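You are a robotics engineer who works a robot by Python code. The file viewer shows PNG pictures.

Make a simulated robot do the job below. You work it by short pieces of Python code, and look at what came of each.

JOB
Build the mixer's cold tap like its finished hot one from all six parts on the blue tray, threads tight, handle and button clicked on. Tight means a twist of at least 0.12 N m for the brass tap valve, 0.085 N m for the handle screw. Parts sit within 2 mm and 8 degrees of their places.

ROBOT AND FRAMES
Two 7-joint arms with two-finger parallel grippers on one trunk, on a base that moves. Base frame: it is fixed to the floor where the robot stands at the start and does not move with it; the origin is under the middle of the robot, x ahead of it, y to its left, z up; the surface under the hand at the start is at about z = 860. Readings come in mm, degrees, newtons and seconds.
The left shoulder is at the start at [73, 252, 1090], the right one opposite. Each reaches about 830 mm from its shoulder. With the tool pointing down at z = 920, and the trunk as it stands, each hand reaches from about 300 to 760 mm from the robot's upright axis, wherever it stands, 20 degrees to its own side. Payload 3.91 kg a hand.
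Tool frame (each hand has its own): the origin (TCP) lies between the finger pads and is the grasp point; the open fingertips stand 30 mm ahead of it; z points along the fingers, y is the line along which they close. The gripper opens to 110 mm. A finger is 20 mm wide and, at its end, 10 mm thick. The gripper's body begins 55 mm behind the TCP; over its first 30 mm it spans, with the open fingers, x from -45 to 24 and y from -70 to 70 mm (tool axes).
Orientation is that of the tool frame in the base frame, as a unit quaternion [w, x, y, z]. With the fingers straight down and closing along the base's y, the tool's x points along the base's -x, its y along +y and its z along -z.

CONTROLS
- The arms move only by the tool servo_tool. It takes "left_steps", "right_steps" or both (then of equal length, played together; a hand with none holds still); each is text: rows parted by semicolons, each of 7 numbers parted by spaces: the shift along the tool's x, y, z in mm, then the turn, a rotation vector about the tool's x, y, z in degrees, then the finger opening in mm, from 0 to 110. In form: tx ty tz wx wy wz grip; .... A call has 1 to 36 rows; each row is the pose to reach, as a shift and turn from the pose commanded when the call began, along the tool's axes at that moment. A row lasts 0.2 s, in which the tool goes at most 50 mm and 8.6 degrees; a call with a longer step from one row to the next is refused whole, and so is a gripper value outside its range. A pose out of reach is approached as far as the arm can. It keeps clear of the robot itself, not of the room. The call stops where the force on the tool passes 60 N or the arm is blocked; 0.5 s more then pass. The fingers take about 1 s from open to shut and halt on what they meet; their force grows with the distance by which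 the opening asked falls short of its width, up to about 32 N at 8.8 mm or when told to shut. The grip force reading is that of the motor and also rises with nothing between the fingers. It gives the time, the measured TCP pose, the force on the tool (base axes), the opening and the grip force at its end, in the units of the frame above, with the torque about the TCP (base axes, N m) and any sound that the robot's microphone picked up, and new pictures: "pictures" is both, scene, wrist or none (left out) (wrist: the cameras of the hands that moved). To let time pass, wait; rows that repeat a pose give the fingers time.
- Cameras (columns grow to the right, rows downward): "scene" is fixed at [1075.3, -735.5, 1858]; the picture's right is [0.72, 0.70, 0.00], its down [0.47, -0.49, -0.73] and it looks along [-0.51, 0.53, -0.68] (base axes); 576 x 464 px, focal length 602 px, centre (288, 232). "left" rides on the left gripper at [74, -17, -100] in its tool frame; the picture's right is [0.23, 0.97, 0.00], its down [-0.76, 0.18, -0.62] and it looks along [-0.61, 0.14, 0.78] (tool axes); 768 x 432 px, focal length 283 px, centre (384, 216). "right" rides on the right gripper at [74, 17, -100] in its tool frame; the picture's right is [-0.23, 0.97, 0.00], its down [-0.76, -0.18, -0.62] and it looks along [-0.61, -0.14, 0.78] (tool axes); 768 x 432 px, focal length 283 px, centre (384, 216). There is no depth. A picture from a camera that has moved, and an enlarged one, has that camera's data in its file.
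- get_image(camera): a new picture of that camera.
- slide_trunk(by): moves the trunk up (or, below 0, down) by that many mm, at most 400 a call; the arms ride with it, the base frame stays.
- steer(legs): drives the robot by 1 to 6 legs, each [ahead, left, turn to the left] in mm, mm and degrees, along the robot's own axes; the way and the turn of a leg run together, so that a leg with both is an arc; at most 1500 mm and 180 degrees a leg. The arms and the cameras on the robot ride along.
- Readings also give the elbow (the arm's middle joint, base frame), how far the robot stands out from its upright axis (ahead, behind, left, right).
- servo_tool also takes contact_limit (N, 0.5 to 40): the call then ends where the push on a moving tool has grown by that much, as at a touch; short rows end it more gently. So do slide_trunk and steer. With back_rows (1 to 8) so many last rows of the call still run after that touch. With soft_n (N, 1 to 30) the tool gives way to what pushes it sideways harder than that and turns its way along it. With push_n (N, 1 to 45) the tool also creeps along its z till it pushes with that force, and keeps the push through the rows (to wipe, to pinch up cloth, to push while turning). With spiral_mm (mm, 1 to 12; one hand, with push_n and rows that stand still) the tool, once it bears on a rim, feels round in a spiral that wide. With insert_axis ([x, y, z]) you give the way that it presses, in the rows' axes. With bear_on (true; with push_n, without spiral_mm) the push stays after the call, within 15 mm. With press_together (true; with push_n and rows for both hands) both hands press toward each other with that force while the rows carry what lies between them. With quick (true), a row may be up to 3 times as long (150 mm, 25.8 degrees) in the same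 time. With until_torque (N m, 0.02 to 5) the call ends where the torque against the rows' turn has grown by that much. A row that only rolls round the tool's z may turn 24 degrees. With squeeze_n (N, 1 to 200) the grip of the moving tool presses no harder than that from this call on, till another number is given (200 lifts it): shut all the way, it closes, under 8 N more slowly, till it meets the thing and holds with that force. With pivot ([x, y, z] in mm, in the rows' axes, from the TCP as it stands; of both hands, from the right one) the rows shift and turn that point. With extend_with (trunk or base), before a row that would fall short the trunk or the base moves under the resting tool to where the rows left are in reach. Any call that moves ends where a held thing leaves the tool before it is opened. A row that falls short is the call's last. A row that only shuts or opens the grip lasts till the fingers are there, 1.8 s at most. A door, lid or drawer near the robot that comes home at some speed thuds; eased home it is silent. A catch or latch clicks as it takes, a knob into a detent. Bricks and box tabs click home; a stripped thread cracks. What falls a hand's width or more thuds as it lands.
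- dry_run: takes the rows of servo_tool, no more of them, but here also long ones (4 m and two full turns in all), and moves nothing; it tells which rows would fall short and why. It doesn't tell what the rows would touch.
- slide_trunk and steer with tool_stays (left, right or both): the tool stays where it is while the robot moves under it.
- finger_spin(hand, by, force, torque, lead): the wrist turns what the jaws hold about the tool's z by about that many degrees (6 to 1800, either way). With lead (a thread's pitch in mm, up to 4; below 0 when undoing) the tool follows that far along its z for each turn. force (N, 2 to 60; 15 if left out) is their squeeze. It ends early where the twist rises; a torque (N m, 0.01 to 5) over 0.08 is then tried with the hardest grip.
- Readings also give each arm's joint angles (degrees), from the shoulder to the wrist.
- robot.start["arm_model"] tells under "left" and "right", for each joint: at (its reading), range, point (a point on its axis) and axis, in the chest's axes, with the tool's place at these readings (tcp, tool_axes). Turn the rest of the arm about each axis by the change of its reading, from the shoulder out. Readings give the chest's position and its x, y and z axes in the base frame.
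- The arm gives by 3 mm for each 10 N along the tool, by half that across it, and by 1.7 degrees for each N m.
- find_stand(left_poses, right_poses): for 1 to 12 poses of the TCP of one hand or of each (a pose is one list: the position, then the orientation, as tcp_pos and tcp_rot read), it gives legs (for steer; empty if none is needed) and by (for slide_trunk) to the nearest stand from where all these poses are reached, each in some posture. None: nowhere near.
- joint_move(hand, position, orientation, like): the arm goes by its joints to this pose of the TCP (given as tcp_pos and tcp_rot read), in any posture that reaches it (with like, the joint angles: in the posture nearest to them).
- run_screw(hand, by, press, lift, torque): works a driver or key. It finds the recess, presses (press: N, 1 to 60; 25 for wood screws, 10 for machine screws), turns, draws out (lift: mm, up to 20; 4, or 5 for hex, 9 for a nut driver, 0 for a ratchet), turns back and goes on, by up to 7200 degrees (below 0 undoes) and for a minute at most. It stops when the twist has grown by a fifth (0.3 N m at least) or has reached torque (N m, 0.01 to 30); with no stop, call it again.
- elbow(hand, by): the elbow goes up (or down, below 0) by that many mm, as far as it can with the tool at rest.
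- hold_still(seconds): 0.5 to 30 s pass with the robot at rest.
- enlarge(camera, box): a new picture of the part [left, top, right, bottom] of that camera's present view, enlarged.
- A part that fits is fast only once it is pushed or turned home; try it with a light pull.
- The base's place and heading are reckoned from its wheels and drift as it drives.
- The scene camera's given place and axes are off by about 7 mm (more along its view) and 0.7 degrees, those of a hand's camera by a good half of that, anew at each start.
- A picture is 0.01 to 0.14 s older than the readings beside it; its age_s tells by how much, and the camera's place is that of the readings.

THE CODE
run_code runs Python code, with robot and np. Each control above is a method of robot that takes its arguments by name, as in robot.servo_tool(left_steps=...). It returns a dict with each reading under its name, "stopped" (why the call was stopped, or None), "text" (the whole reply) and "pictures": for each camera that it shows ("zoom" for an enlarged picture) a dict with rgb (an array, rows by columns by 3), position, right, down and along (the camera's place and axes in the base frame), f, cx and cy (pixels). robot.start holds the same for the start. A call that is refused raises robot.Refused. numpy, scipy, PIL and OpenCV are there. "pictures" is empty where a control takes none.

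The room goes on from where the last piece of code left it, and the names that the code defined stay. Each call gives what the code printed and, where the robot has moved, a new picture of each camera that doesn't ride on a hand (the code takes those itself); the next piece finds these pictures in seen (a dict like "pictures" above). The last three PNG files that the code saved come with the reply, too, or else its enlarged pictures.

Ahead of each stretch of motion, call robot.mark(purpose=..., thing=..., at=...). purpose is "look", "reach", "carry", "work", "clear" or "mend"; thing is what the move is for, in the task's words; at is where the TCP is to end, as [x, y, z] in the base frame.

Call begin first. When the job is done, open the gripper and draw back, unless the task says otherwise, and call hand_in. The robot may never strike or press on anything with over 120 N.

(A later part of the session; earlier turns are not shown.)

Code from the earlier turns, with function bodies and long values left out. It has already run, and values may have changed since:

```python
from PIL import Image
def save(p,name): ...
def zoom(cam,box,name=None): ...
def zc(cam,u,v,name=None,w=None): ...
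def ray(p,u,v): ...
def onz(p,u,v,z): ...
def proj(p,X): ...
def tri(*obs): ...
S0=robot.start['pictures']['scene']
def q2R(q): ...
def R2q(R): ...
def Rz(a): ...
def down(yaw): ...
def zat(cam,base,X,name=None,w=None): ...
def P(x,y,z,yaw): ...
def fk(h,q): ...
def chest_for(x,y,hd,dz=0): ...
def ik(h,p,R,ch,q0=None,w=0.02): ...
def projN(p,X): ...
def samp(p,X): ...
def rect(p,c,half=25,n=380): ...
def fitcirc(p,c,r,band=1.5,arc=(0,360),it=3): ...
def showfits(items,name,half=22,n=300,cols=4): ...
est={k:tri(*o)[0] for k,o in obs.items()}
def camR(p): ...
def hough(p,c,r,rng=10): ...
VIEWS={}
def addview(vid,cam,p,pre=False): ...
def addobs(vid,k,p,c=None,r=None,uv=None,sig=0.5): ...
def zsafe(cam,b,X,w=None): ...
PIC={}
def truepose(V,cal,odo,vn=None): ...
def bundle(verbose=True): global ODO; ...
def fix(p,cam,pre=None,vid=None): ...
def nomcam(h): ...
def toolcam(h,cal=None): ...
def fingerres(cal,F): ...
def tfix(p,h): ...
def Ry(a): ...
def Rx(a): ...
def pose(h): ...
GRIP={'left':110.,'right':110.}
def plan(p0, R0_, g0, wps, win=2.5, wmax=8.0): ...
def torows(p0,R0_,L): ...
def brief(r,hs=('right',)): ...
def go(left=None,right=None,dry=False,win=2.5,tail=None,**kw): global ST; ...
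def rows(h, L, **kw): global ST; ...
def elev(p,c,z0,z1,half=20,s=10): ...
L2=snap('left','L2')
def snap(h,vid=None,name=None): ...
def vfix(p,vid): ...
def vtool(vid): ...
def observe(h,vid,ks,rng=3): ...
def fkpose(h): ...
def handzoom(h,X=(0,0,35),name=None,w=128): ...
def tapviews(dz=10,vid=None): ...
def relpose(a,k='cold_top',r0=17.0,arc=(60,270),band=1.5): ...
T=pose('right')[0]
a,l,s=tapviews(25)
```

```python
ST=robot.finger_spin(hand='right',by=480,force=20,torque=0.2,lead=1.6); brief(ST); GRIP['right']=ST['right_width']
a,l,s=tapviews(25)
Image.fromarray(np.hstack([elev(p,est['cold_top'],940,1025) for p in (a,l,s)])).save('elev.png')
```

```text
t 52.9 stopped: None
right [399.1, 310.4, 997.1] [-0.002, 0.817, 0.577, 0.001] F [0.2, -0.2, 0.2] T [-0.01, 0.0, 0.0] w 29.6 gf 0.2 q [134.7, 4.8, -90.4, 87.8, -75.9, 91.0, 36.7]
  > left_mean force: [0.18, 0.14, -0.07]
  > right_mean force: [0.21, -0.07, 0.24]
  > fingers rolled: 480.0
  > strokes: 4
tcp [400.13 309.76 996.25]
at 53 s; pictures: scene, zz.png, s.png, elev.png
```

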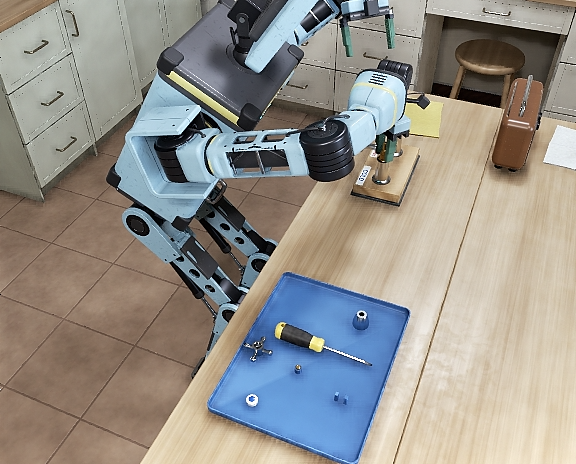

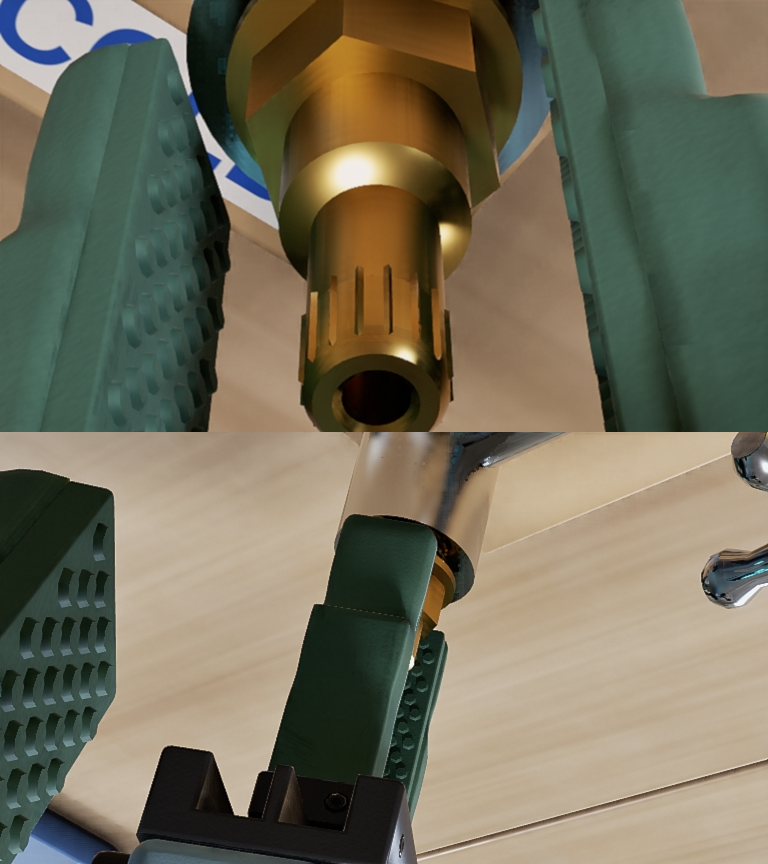

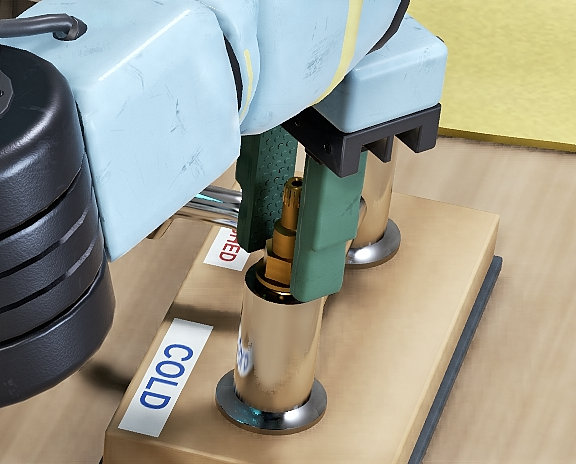

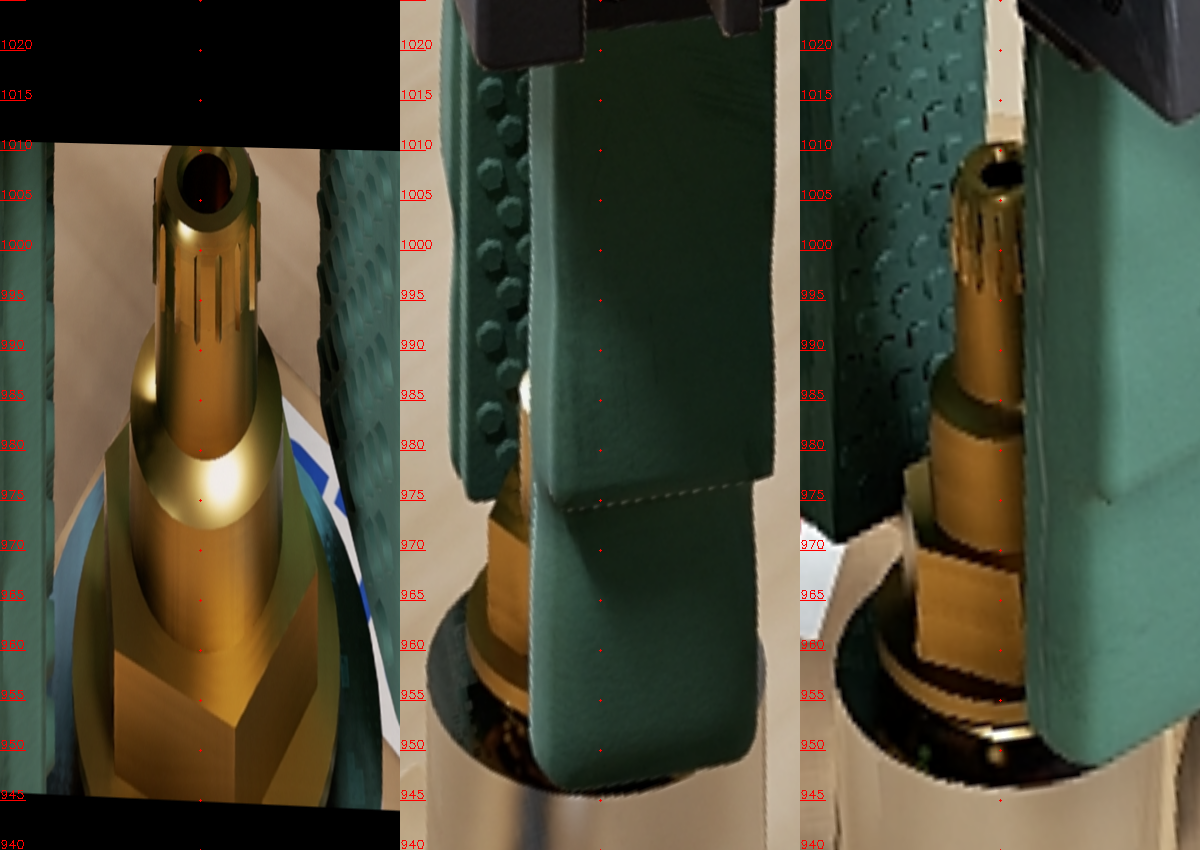

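```python
ST=robot.finger_spin(hand='right',by=840,force=20,torque=0.2,lead=1.8); brief(ST); GRIP['right']=ST['right_width']
a,l,s=tapviews(25)
Image.fromarray(np.hstack([elev(p,est['cold_top'],940,1025) for p in (a,l,s)])).save('elev.png')
```

```text
t 89.1 stopped: the twist at the wrist rose to the torque asked for
right [399.5, 311.2, 994.1] [-0.006, 0.781, 0.625, 0.004] F [-0.7, 0.5, 0.0] T [-0.03, -0.02, 0.01] w 29.6 gf 0.1 q [125.6, 4.3, -79.9, 88.3, -85.4, 99.8, 31.5]
  > left_mean force: [-0.22, -0.07, 0.34]
  > right_mean force: [-0.07, 0.16, -0.02]
  > fingers rolled: 765.0
  > strokes: 7
  > stopped: the twist at the wrist rose to the torque asked for
tcp [400.34 310.94 994.09]
at 89 s; pictures: scene, zz.png, s.png, elev.png
```

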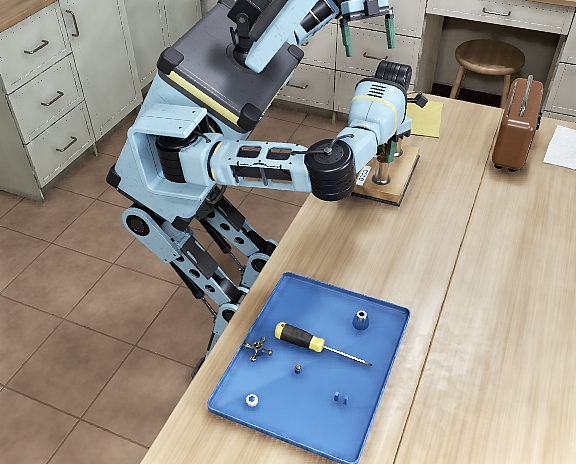

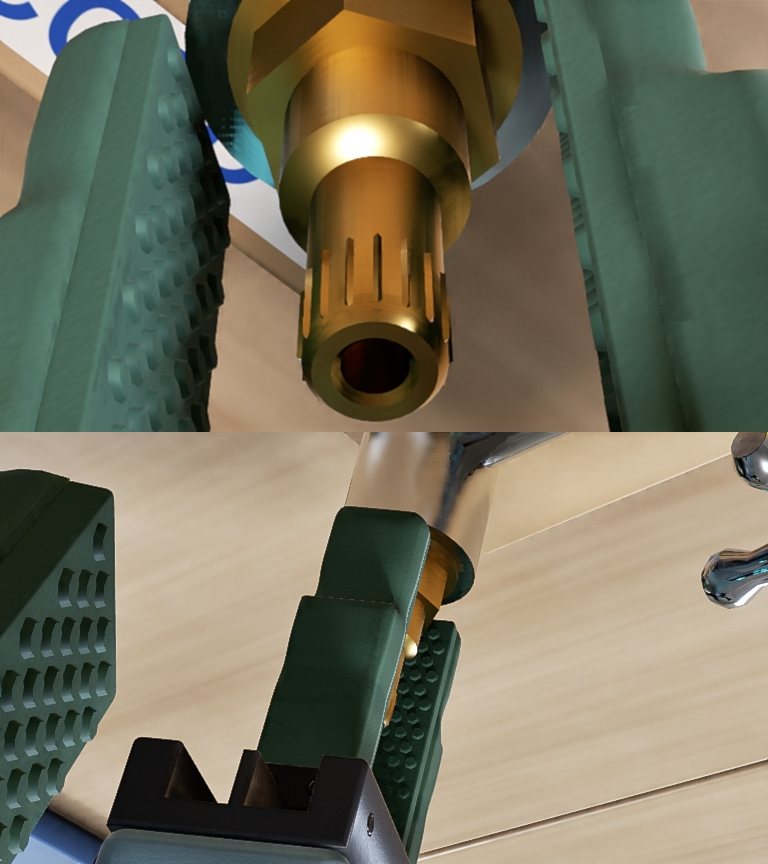

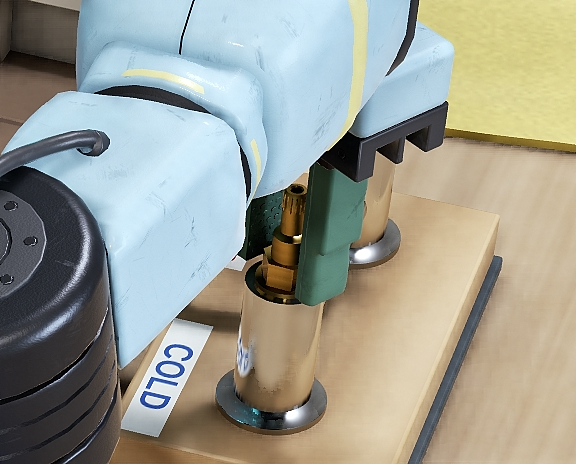

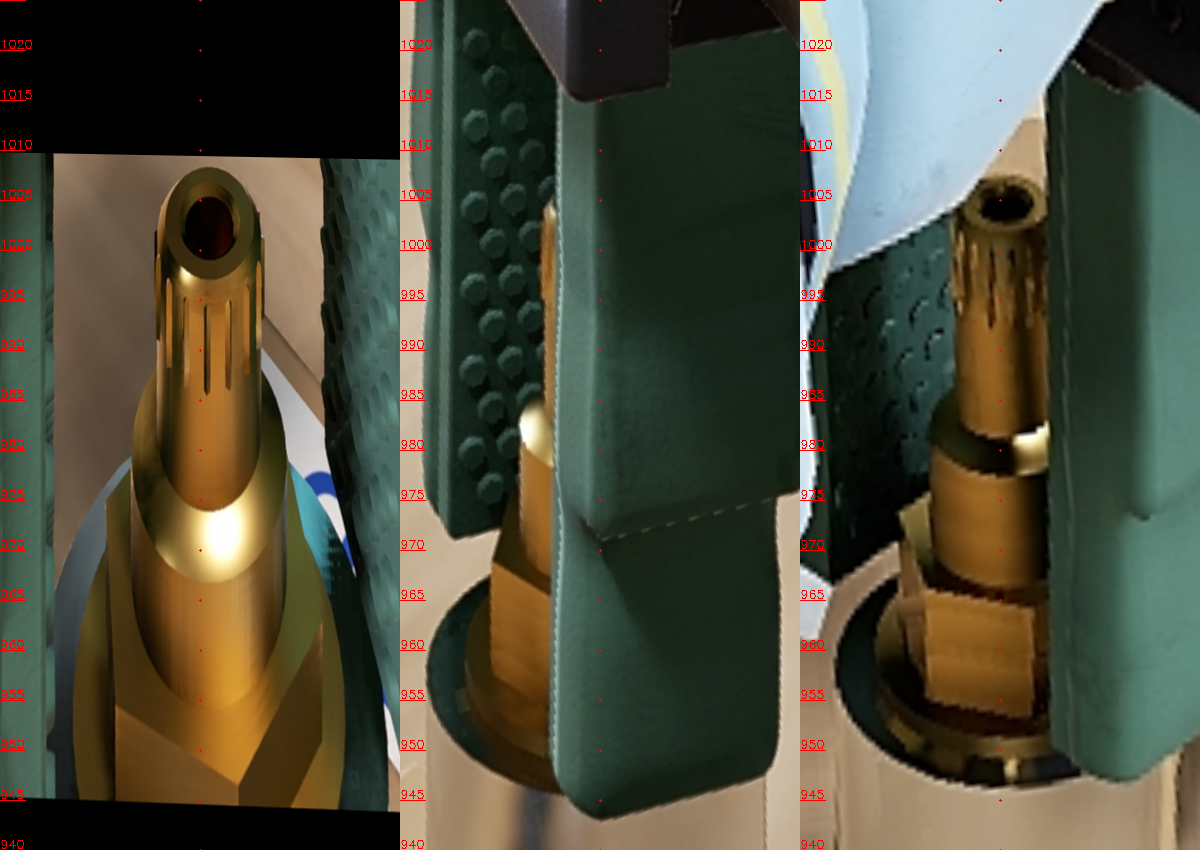

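```python
Image.fromarray(np.hstack([elev(fix(PIC[v,'shroud_top'],VIEWS[v]['cam'],VIEWS[v]['pre'],v),est['shroud_top'],835,905,half=25) for v in ('S','R0')])).save('elev0.png')
robot.mark(purpose='reach',thing='chrome shroud',at=[640,-77,897])
T,R=pose('right')
go(right=[([400.3,310,1058],down(-100),36,22),([440,240,1055],down(-90),42,42),([636,-70,985],down(-45),52,47),([639.5,-76,930],down(-45),52,22)])
it=observe('right','R7',['shroud_top'],5); print(pose('right')[0])
b=snap('right',None,'r.png')
l=vfix(zsafe('left',vfix(L2,'L2'),est['cold_top']+[0,0,20]),'L2'); s=vfix(zsafe('scene',fix(S0,'scene'),est['cold_top']+[0,0,20]),'S')
a=vfix(zsafe('right',vfix(b,'R7'),est['shroud_top']-[0,0,20],w=150),'R7')
Image.fromarray(np.hstack([elev(p,est['cold_top'],940,1015) for p in (l,s)]+[elev(a,est['shroud_top'],830,905,half=25)])).save('elev.png')
```

```text
t 93.2 stopped: None
right [641.4, -77.9, 930.3] [-0.002, 0.384, 0.923, 0.0] F [-0.2, 0.3, -0.4] T [0.03, 0.03, -0.01] w 50.0 gf 0.1 q [121.4, 63.1, -85.7, 94.9, -89.0, 95.0, -79.1]
  > right joints allow a turn about the tool's z of: [250.0, -90.0]
R7 shroud_top [639.6  -76.89 893.75] [0.03 0.07 0.  ] 10.09 0.017
[641.43 -77.51 929.86]
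at 93 s; pictures: scene, elev0.png, r.png, elev.png
```

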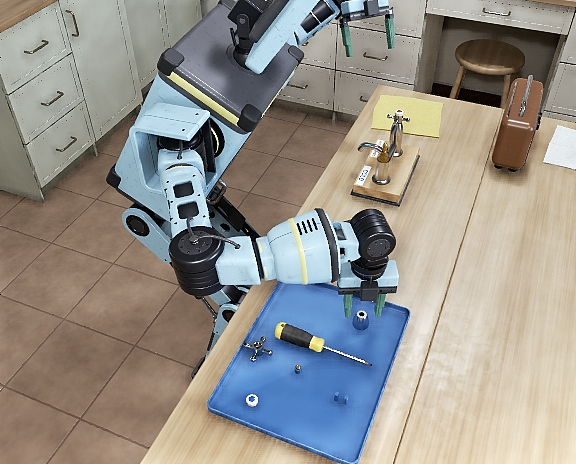

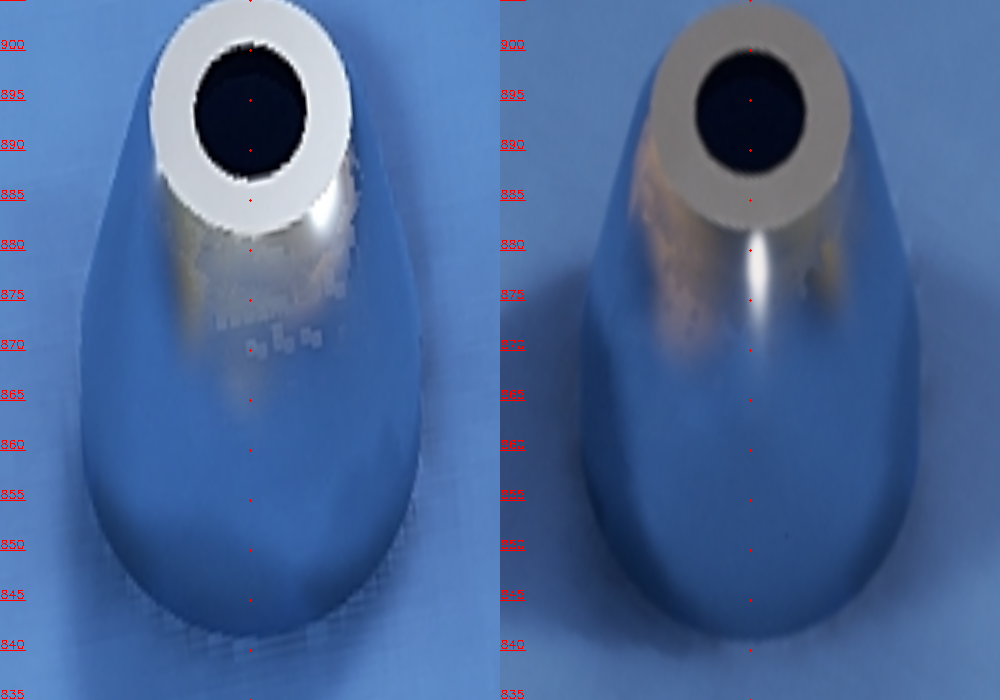

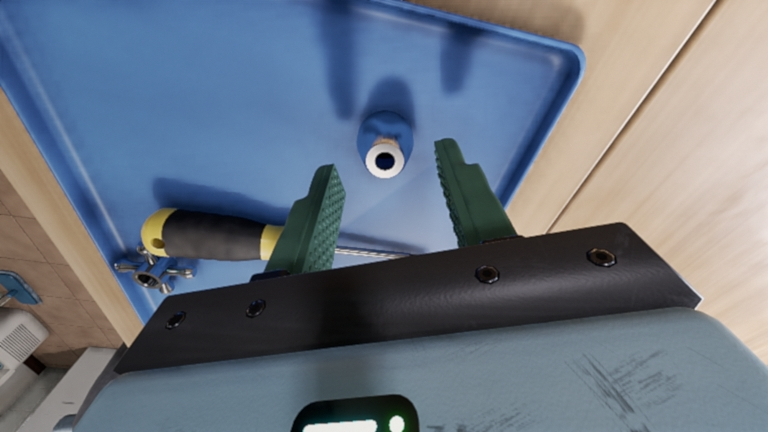

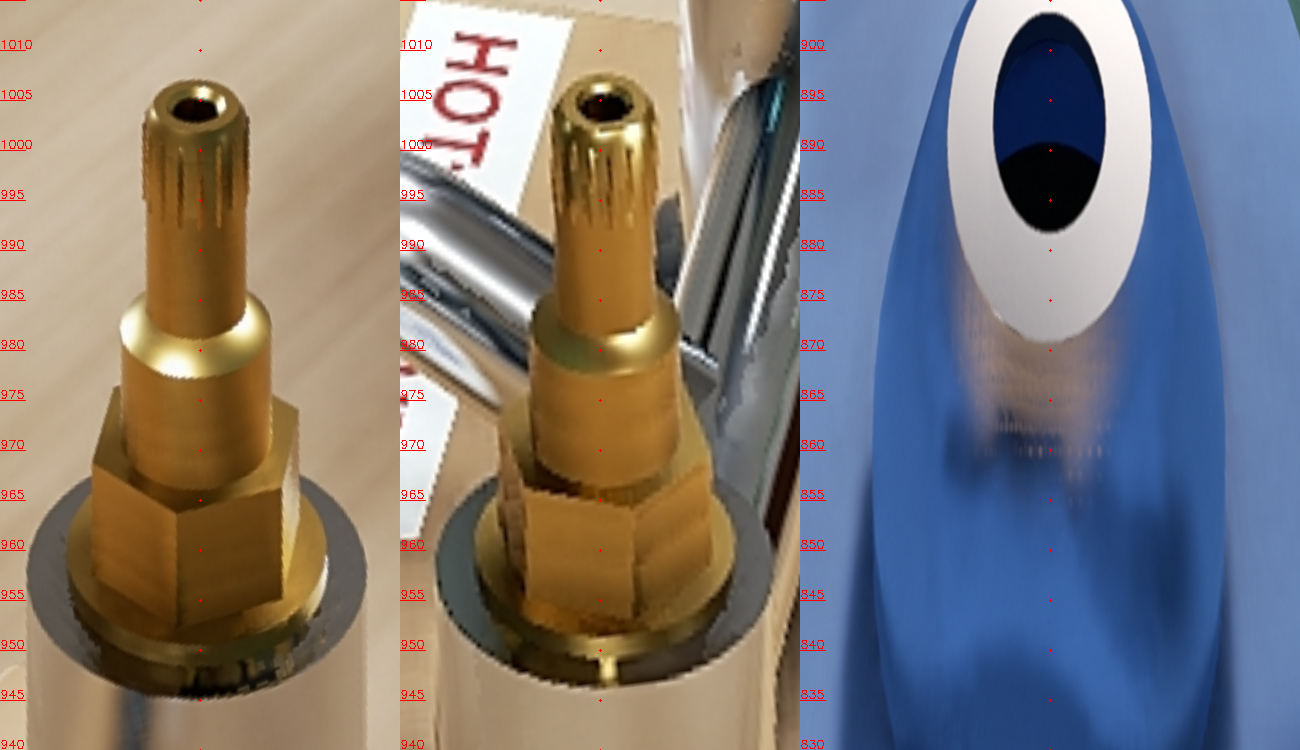

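```python
go(right=[([639.6,-76.9,915],down(-45),48,14),([639.6,-76.9,895.5],down(-45),44,12)],win=1.5,tail=[0,0],squeeze_n=15)
b=snap('right','tmp'); a=vfix(zsafe('right',vfix(b,'tmp'),est['shroud_top']-[0,0,12],w=170),'tmp'); save(a,'a.png')
c,r=hough(a,est['shroud_top'],10.08,3); c,r,e=fitcirc(a,c,r,0.4); T,R=vtool('tmp'); VIEWS.pop('tmp'); SH=R.T@(c-T); print(T,c,r,e,SH)
```

```text
t 95.7 stopped: None
right [638.9, -75.5, 895.9] [0.002, 0.379, 0.925, -0.002] F [0.3, 0.5, 0.2] T [-0.02, -0.01, 0.0] w 33.0 gf 12.2 q [117.8, 63.4, -86.7, 96.1, -91.5, 91.1, -78.7]
  > left_mean force: [0.31, 0.16, -0.24]
  > right_mean force: [-0.36, -0.58, 0.37]
  > right joints allow a turn about the tool's z of: [250.0, -90.0]
[639.6  -75.94 895.72] [640.32 -76.98 893.75] 10.140196221317064 0.019541018940807398 [-1.24 -0.24  1.97]
at 96 s; pictures: scene, a.png
```

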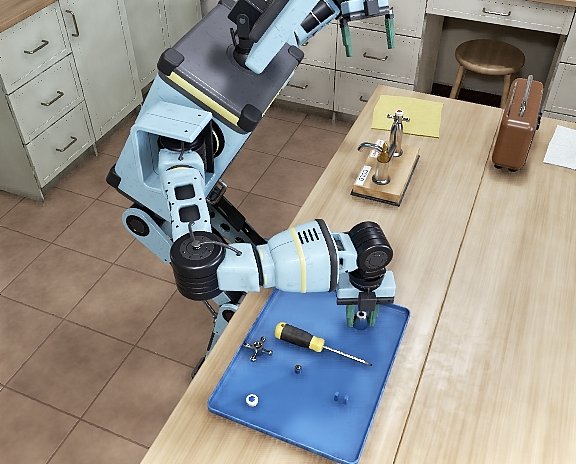

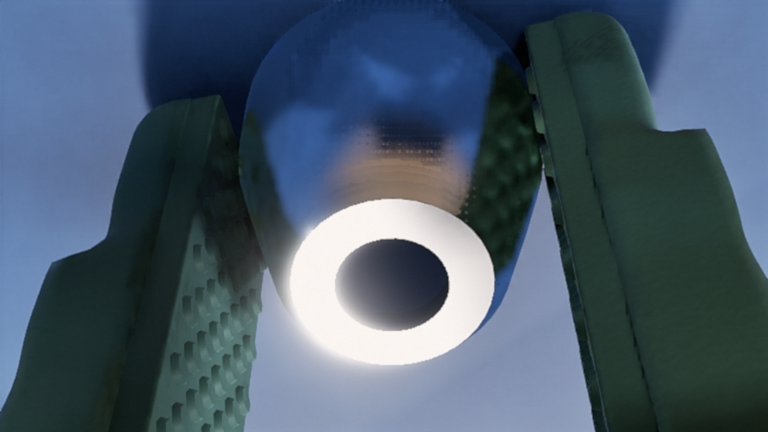

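```python
AX=np.array([400.05,309.65])
robot.mark(purpose='carry',thing='chrome shroud',at=[399.4,310.5,992])
go(right=[([639.6,-76,935],down(-45),0,22),([600,-10,1040],down(-45),0,45),([399.4,310,1085],down(-45),0,45),([399.4,310,1030],down(-45),0,16)])
a,l,s=tapviews(60)
def heldcirc(X,r0,views,rng=5):
    out=[];o=[]
    for p in views:
        c,r=hough(p,X,r0,rng); c,r,e=fitcirc(p,c,r,0.5); print(c,round(r,2),round(e,3)); out.append((p,c,r)); o.append((p,*proj(p,c)))
    showfits(out,'fits.png',half=None,n=300,cols=3)
    print('all',tri(*o)); 
    if len(o)>2: print('L+S',tri(*o[1:]))
    return tri(*o)[0],o
T,R=pose('right'); X,o=heldcirc(T+R@SH,10.08,(a,l,s))
```

```text
t 100.2 stopped: None
right [398.4, 309.3, 1031.2] [-0.002, 0.385, 0.923, 0.001] F [-0.2, -0.9, -0.5] T [0.01, -0.03, 0.0] w 33.0 gf 12.5 q [135.6, 4.1, -86.0, 85.5, -75.1, 96.0, -28.2]
  > right joints allow a turn about the tool's z of: [220.0, -140.0]
tcp [ 399.32  309.29 1030.79]
[ 400.02  308.26 1028.81] 10.04 0.024
[ 400.03  309.22 1028.81] 9.97 0.07
[ 400.18  309.88 1028.81] 10.03 0.092
all (array([ 400.13,  309.04, 1029.1 ]), array([0.61, 0.35, 0.51]))
L+S (array([ 400.17,  309.43, 1028.93]), array([0.27, 0.27]))
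at 100 s; pictures: scene, zz.png, s.png, fits.png
```

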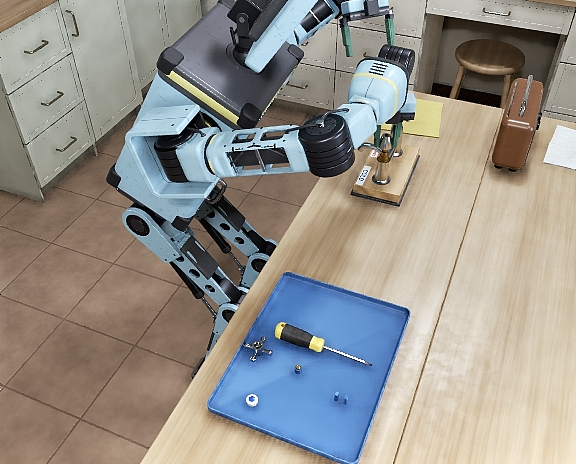

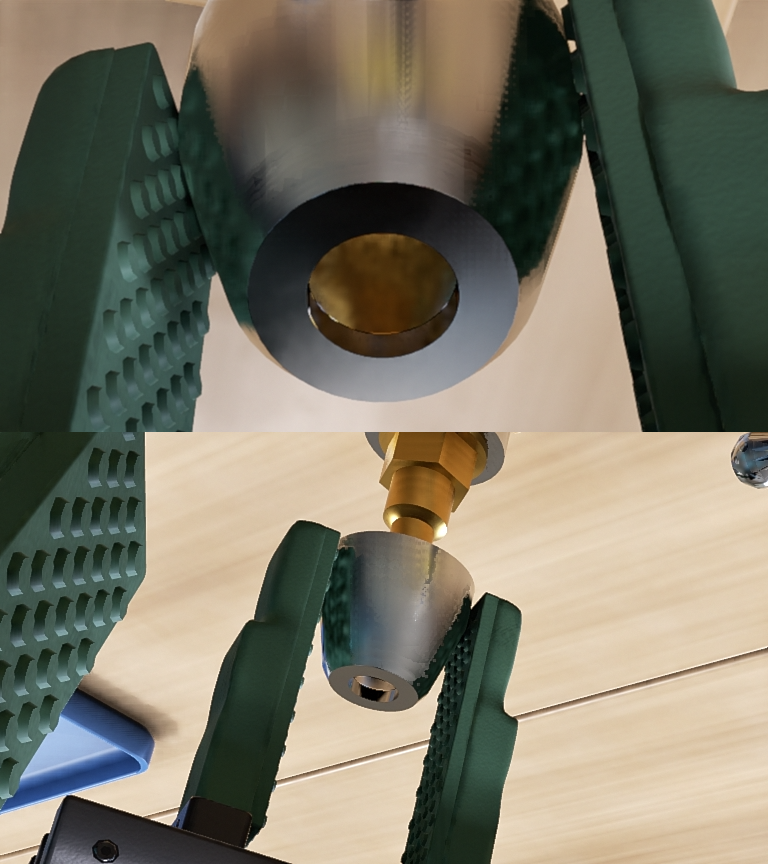

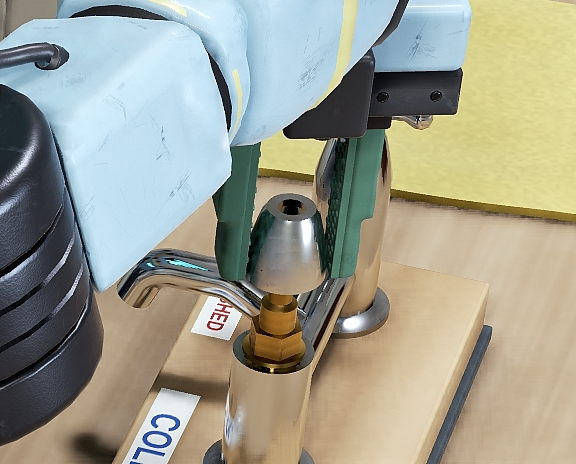

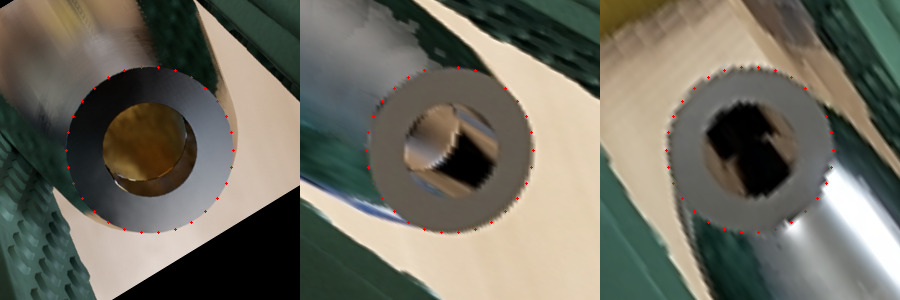

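```python
print(est['cold_top'])
rows('right',[(0.15,-0.15,-z,0,0) for z in (4,9,14,18,21,23,25,27,30,33,36,38,39.5,41,42)],contact_limit=4)
a,l,s=tapviews(25)
T,R=pose('right'); X,o=heldcirc(T+R@SH,10.08,(a,l,s),3)
Image.fromarray(np.hstack([elev(p,est['cold_top'],940,1015) for p in (l,s)]+[elev(vfix(zsafe('left',vfix(L2,'L2'),est['hot_top']-[0,0,35],w=170),'L2'),est['hot_top'],940,1015)])).save('elev.png')
```

```text
[400.19 308.75 958.29]
t 103.9 stopped: stopped in row 15 (right hand): the force on the tool changed by as much as was asked; the commanded pose now lies on the row's line, as far along as the tool got
right [399.9, 310.2, 991.8] [-0.002, 0.385, 0.923, 0.001] F [-0.8, -0.2, -0.1] T [0.04, 0.0, -0.04] w 33.0 gf 12.0 q [132.2, 4.6, -88.4, 87.8, -78.3, 92.8, -27.1]
  > right joints allow a turn about the tool's z of: [220.0, -140.0]
  > stopped in row 15 (right hand): the force on the tool changed by as much as was asked; the commanded pose now lies on the row's line, as far along as the tool got
tcp [400.71 310.1  990.77]
[401.27 309.24 988.8 ] 10.08 0.023
[401.09 308.99 988.8 ] 10.0 0.077
[399.77 310.29 988.8 ] 10.02 0.106
all (array([400.59, 309.49, 989.44]), array([0.45, 0.22, 0.29]))
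L+S (array([400.26, 309.52, 989.43]), array([0.01, 0.01]))
at 104 s; pictures: scene, s.png, fits.png, elev.png
```

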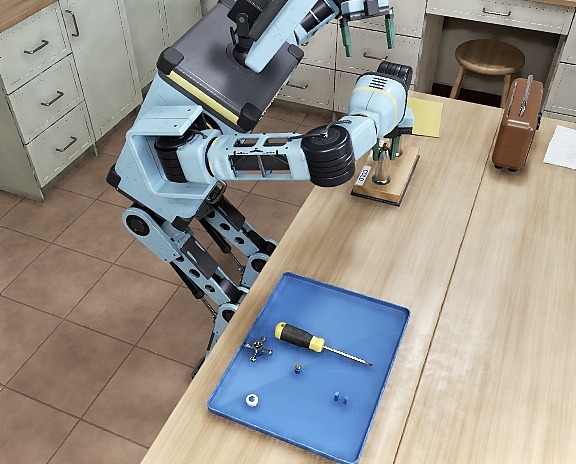

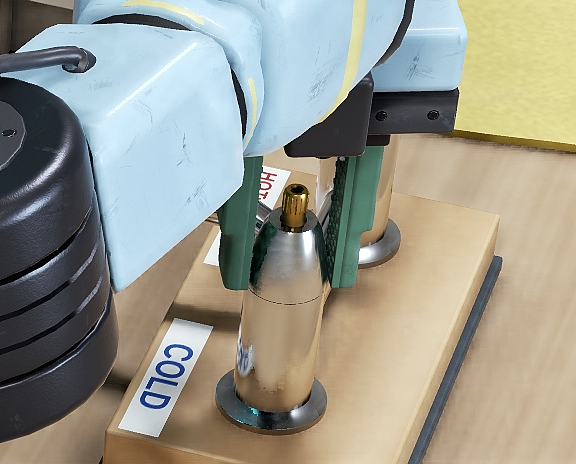

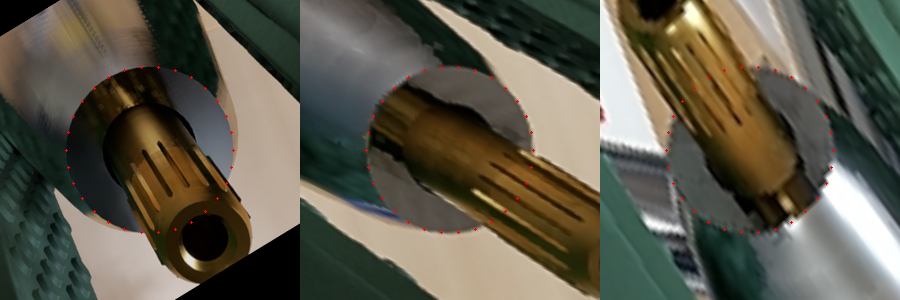

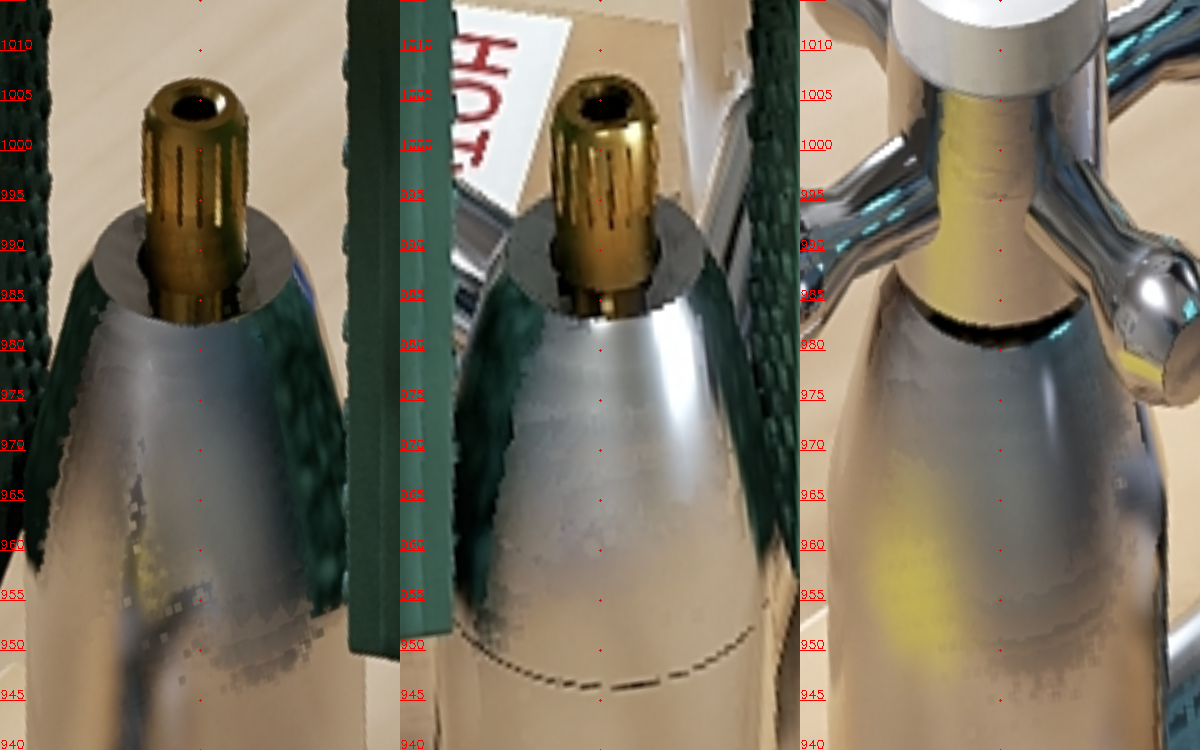

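```python
robot.mark(purpose='clear',thing='chrome shroud',at=[400,310,991])
rows('right',[(0,0,0,0,44)])
def vp(v,k): return vfix(PIC[v,k],v)
ims=[]
for v in ('S','L0','L1','L2'): ims.append(rect(vp(v,'hot_top'),est['hot_top']-[0,0,17],40,340))
for v in ('S','R0','R1','R4'): ims.append(rect(vp(v,'handle_top'),est['handle_top']-[0,0,10.5],40,340))
Image.fromarray(np.vstack([np.hstack(ims[:4]),np.hstack(ims[4:])])).save('fits.png')
Image.fromarray(np.hstack([elev(vp('L1','hot_top'),est['hot_top'],970,1030,half=35),elev(vp('L0','handle_top'),est['handle_top'],840,900,half=35)])).save('elev.png')
```

```text
t 104.4 stopped: None
right [399.9, 310.2, 991.8] [-0.002, 0.385, 0.923, 0.001] F [0.9, 0.6, 0.9] T [0.04, 0.01, 0.0] w 44.3 gf 0.2 q [132.2, 4.6, -88.4, 87.8, -78.3, 92.8, -27.1]
  > left_mean force: [0.06, 0.08, -0.14]
  > right_mean force: [0.26, 0.04, 0.28]
  > right joints allow a turn about the tool's z of: [220.0, -140.0]
at 104 s; pictures: scene, fits.png, elev.png
```

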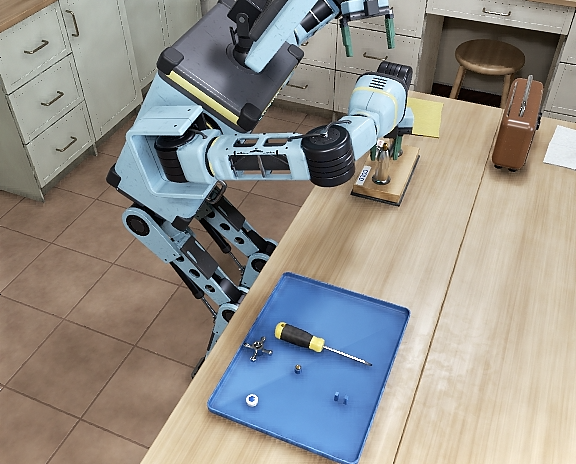

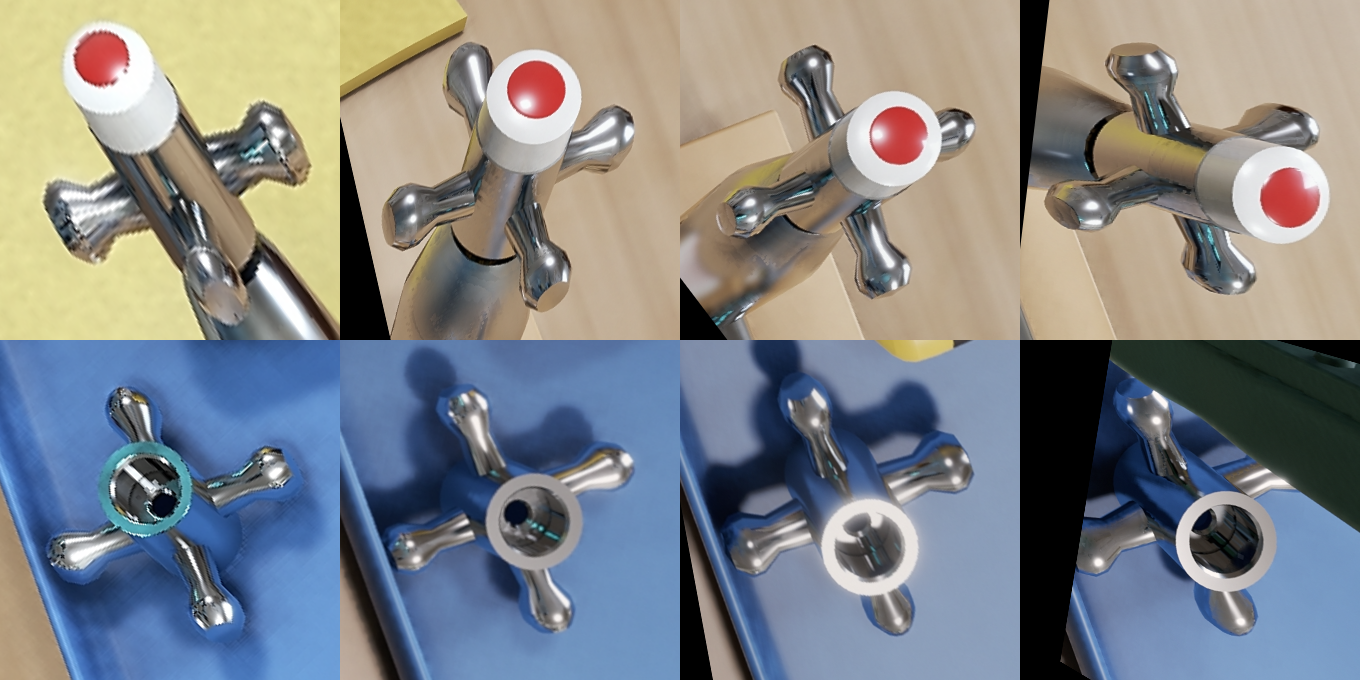

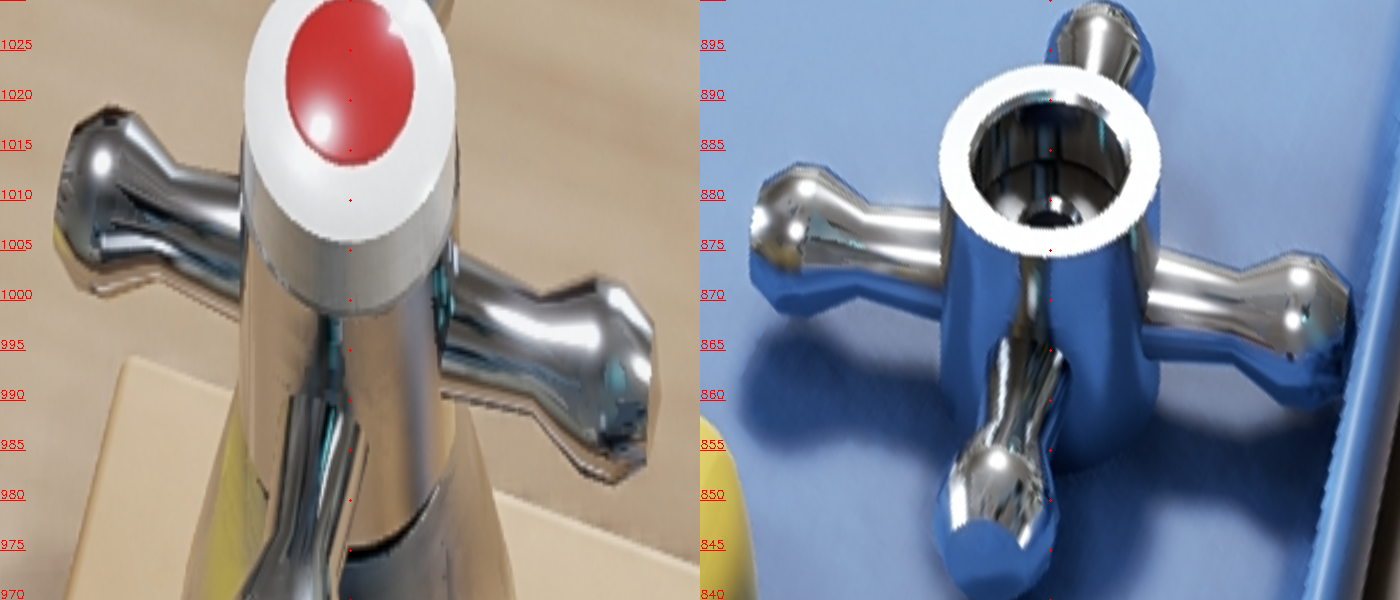

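```python
robot.mark(purpose='reach',thing='cross handle',at=[534,-271,907])
go(right=[([400.3,310,1055],down(-45),44,22),([415,245,1055],down(-42),42,42),([532,-264,985],down(-23.5),34,47),([534,-270.5,922],down(-23.5),34,22)])
it=observe('right','R8',['handle_top'],5); print(pose('right')[0])
b=snap('right',None,'r.png')
a=vfix(zsafe('right',vfix(b,'R8'),est['handle_top']-[0,0,8],w=200),'R8')
Image.fromarray(np.hstack([rect(a,est['handle_top']-[0,0,12.5],40,600),rect(vp('R8','handle_top'),est['handle_top'],16,600)])).save('fits.png')
```

```text
t 109.2 stopped: None
right [534.0, -268.8, 923.4] [0.003, 0.204, 0.979, 0.001] F [0.5, 0.4, -0.6] T [0.01, 0.0, 0.0] w 35.2 gf 0.2 q [123.2, 100.0, -88.4, 115.8, -88.7, 93.9, -116.6]
  > right joints allow a turn about the tool's z of: [280.0, -50.0]
R8 handle_top [ 535.03 -270.45  884.27] [1.11 0.57 0.  ] 11.12 0.02
[ 533.55 -269.5   923.16]
at 109 s; pictures: scene, r.png, fits.png
```

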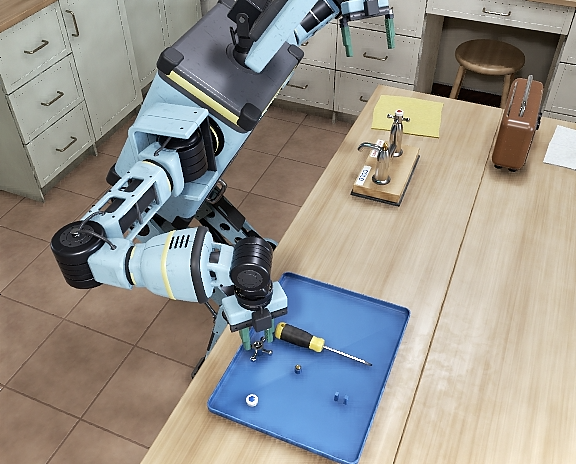

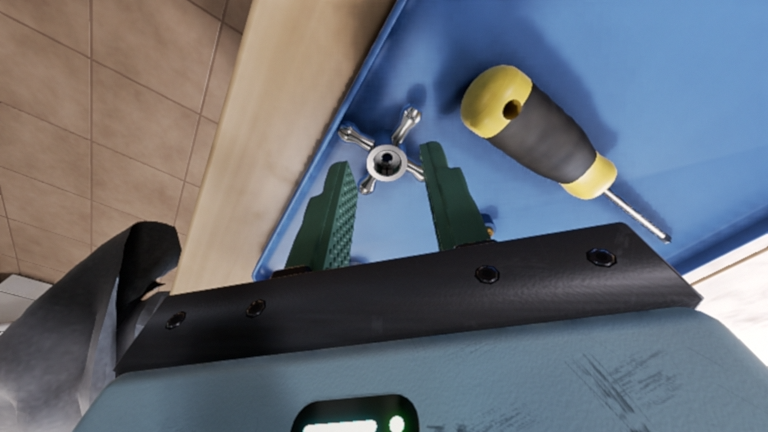

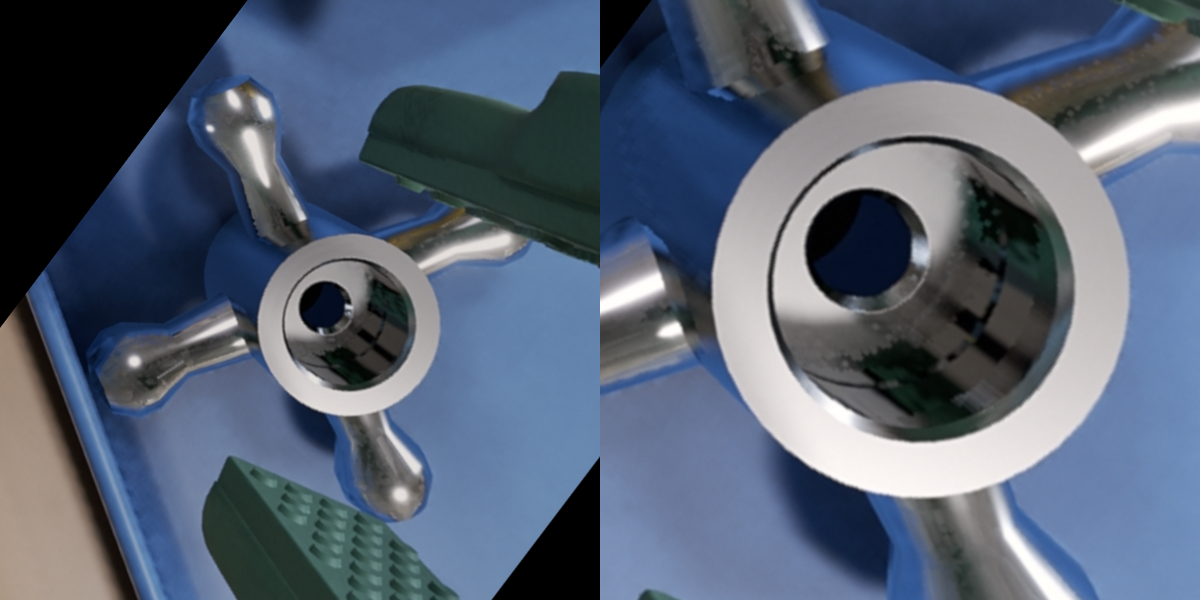

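```python
D8=vfix(zoom('right',[400,50,750,247]),'R8')
D8h=zoom('right',[420,55,680,201]); D8t=zc('right',645,225)
bundle(False); T=vtool('R8')[0]; print(T,est['handle_top'])
d=np.r_[est['handle_top'][:2],est['handle_top'][2]+22.8]-T; print(d)
go(right=[(pose('right')[0]+d,down(-22.5),30,9)],win=1.5,tail=[0,0],squeeze_n=200)
b=snap('right','tmp'); a=vfix(zsafe('right',vfix(b,'tmp'),est['handle_top']-[0,0,5],w=170),'tmp'); save(a,'a.png')
c,r=hough(a,est['handle_top'],11.08,3); c,r,e=fitcirc(a,c,r,0.4); T,R=vtool('tmp'); VIEWS.pop('tmp'); HH=R.T@(c-T); print(T,c,r,e,HH)
```

```text
[ 532.81 -269.95  922.96] [ 534.15 -270.82  884.37]
[  1.34  -0.87 -15.79]
t 111.0 stopped: None
right [535.7, -271.4, 908.5] [-0.001, 0.196, 0.981, 0.003] F [-0.3, 0.0, 1.9] T [-0.01, -0.02, 0.02] w 21.3 gf 32.1 q [121.6, 99.8, -89.8, 114.9, -89.3, 91.2, -118.4]
  > left_mean force: [-0.19, -0.42, -0.15]
  > right_mean force: [-0.03, -0.18, 2.34]
  > right joints allow a turn about the tool's z of: [290.0, -50.0]
[ 535.96 -271.51  907.57] [ 535.36 -271.3   884.37] 11.023840229703481 0.05647419688798205 [ 0.55 -0.16 23.2 ]
at 111 s; pictures: scene, a.png
```

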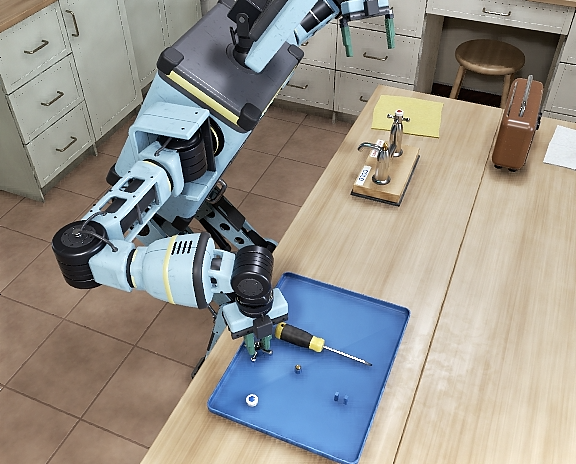

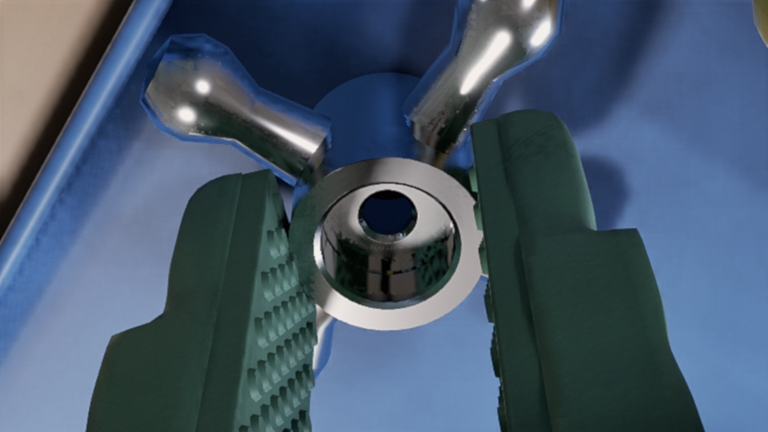

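```python
AX=np.array([400.35,309.3])
robot.mark(purpose='carry',thing='cross handle',at=[400.8,309,1037])
go(right=[([536.5,-271.3,950],down(-22.5),0,22),([522,-210,1030],down(-23),0,42),([400.8,308,1088],down(-25),0,47),([400.8,308.5,1058],down(-25),0,15)])
a,l,s=tapviews(62)
T,R=pose('right'); X,o=heldcirc(T+R@HH,11.08,(a,l,s),4)
Image.fromarray(np.hstack([elev(p,np.r_[AX,0],980,1050) for p in (a,l,s)])).save('elev.png')
```

```text
t 115.6 stopped: None
right [401.1, 309.5, 1053.7] [0.0, 0.215, 0.977, -0.005] F [0.3, -0.1, -0.8] T [0.0, 0.0, 0.01] w 21.3 gf 32.0 q [138.7, 3.4, -86.0, 82.9, -72.2, 97.5, -50.0]
  > right joints allow a turn about the tool's z of: [240.0, -120.0]
tcp [ 401.16  309.51 1053.58]
[ 400.63  309.36 1030.38] 11.04 0.048
[ 401.05  308.91 1030.38] 10.85 0.1
[ 398.67  311.04 1030.38] 11.52 0.104
all (array([ 399.79,  309.73, 1031.42]), array([0.34, 0.21, 0.25]))
L+S (array([ 399.47,  309.87, 1031.34]), array([0.05, 0.05]))
at 116 s; pictures: scene, s.png, fits.png, elev.png
```

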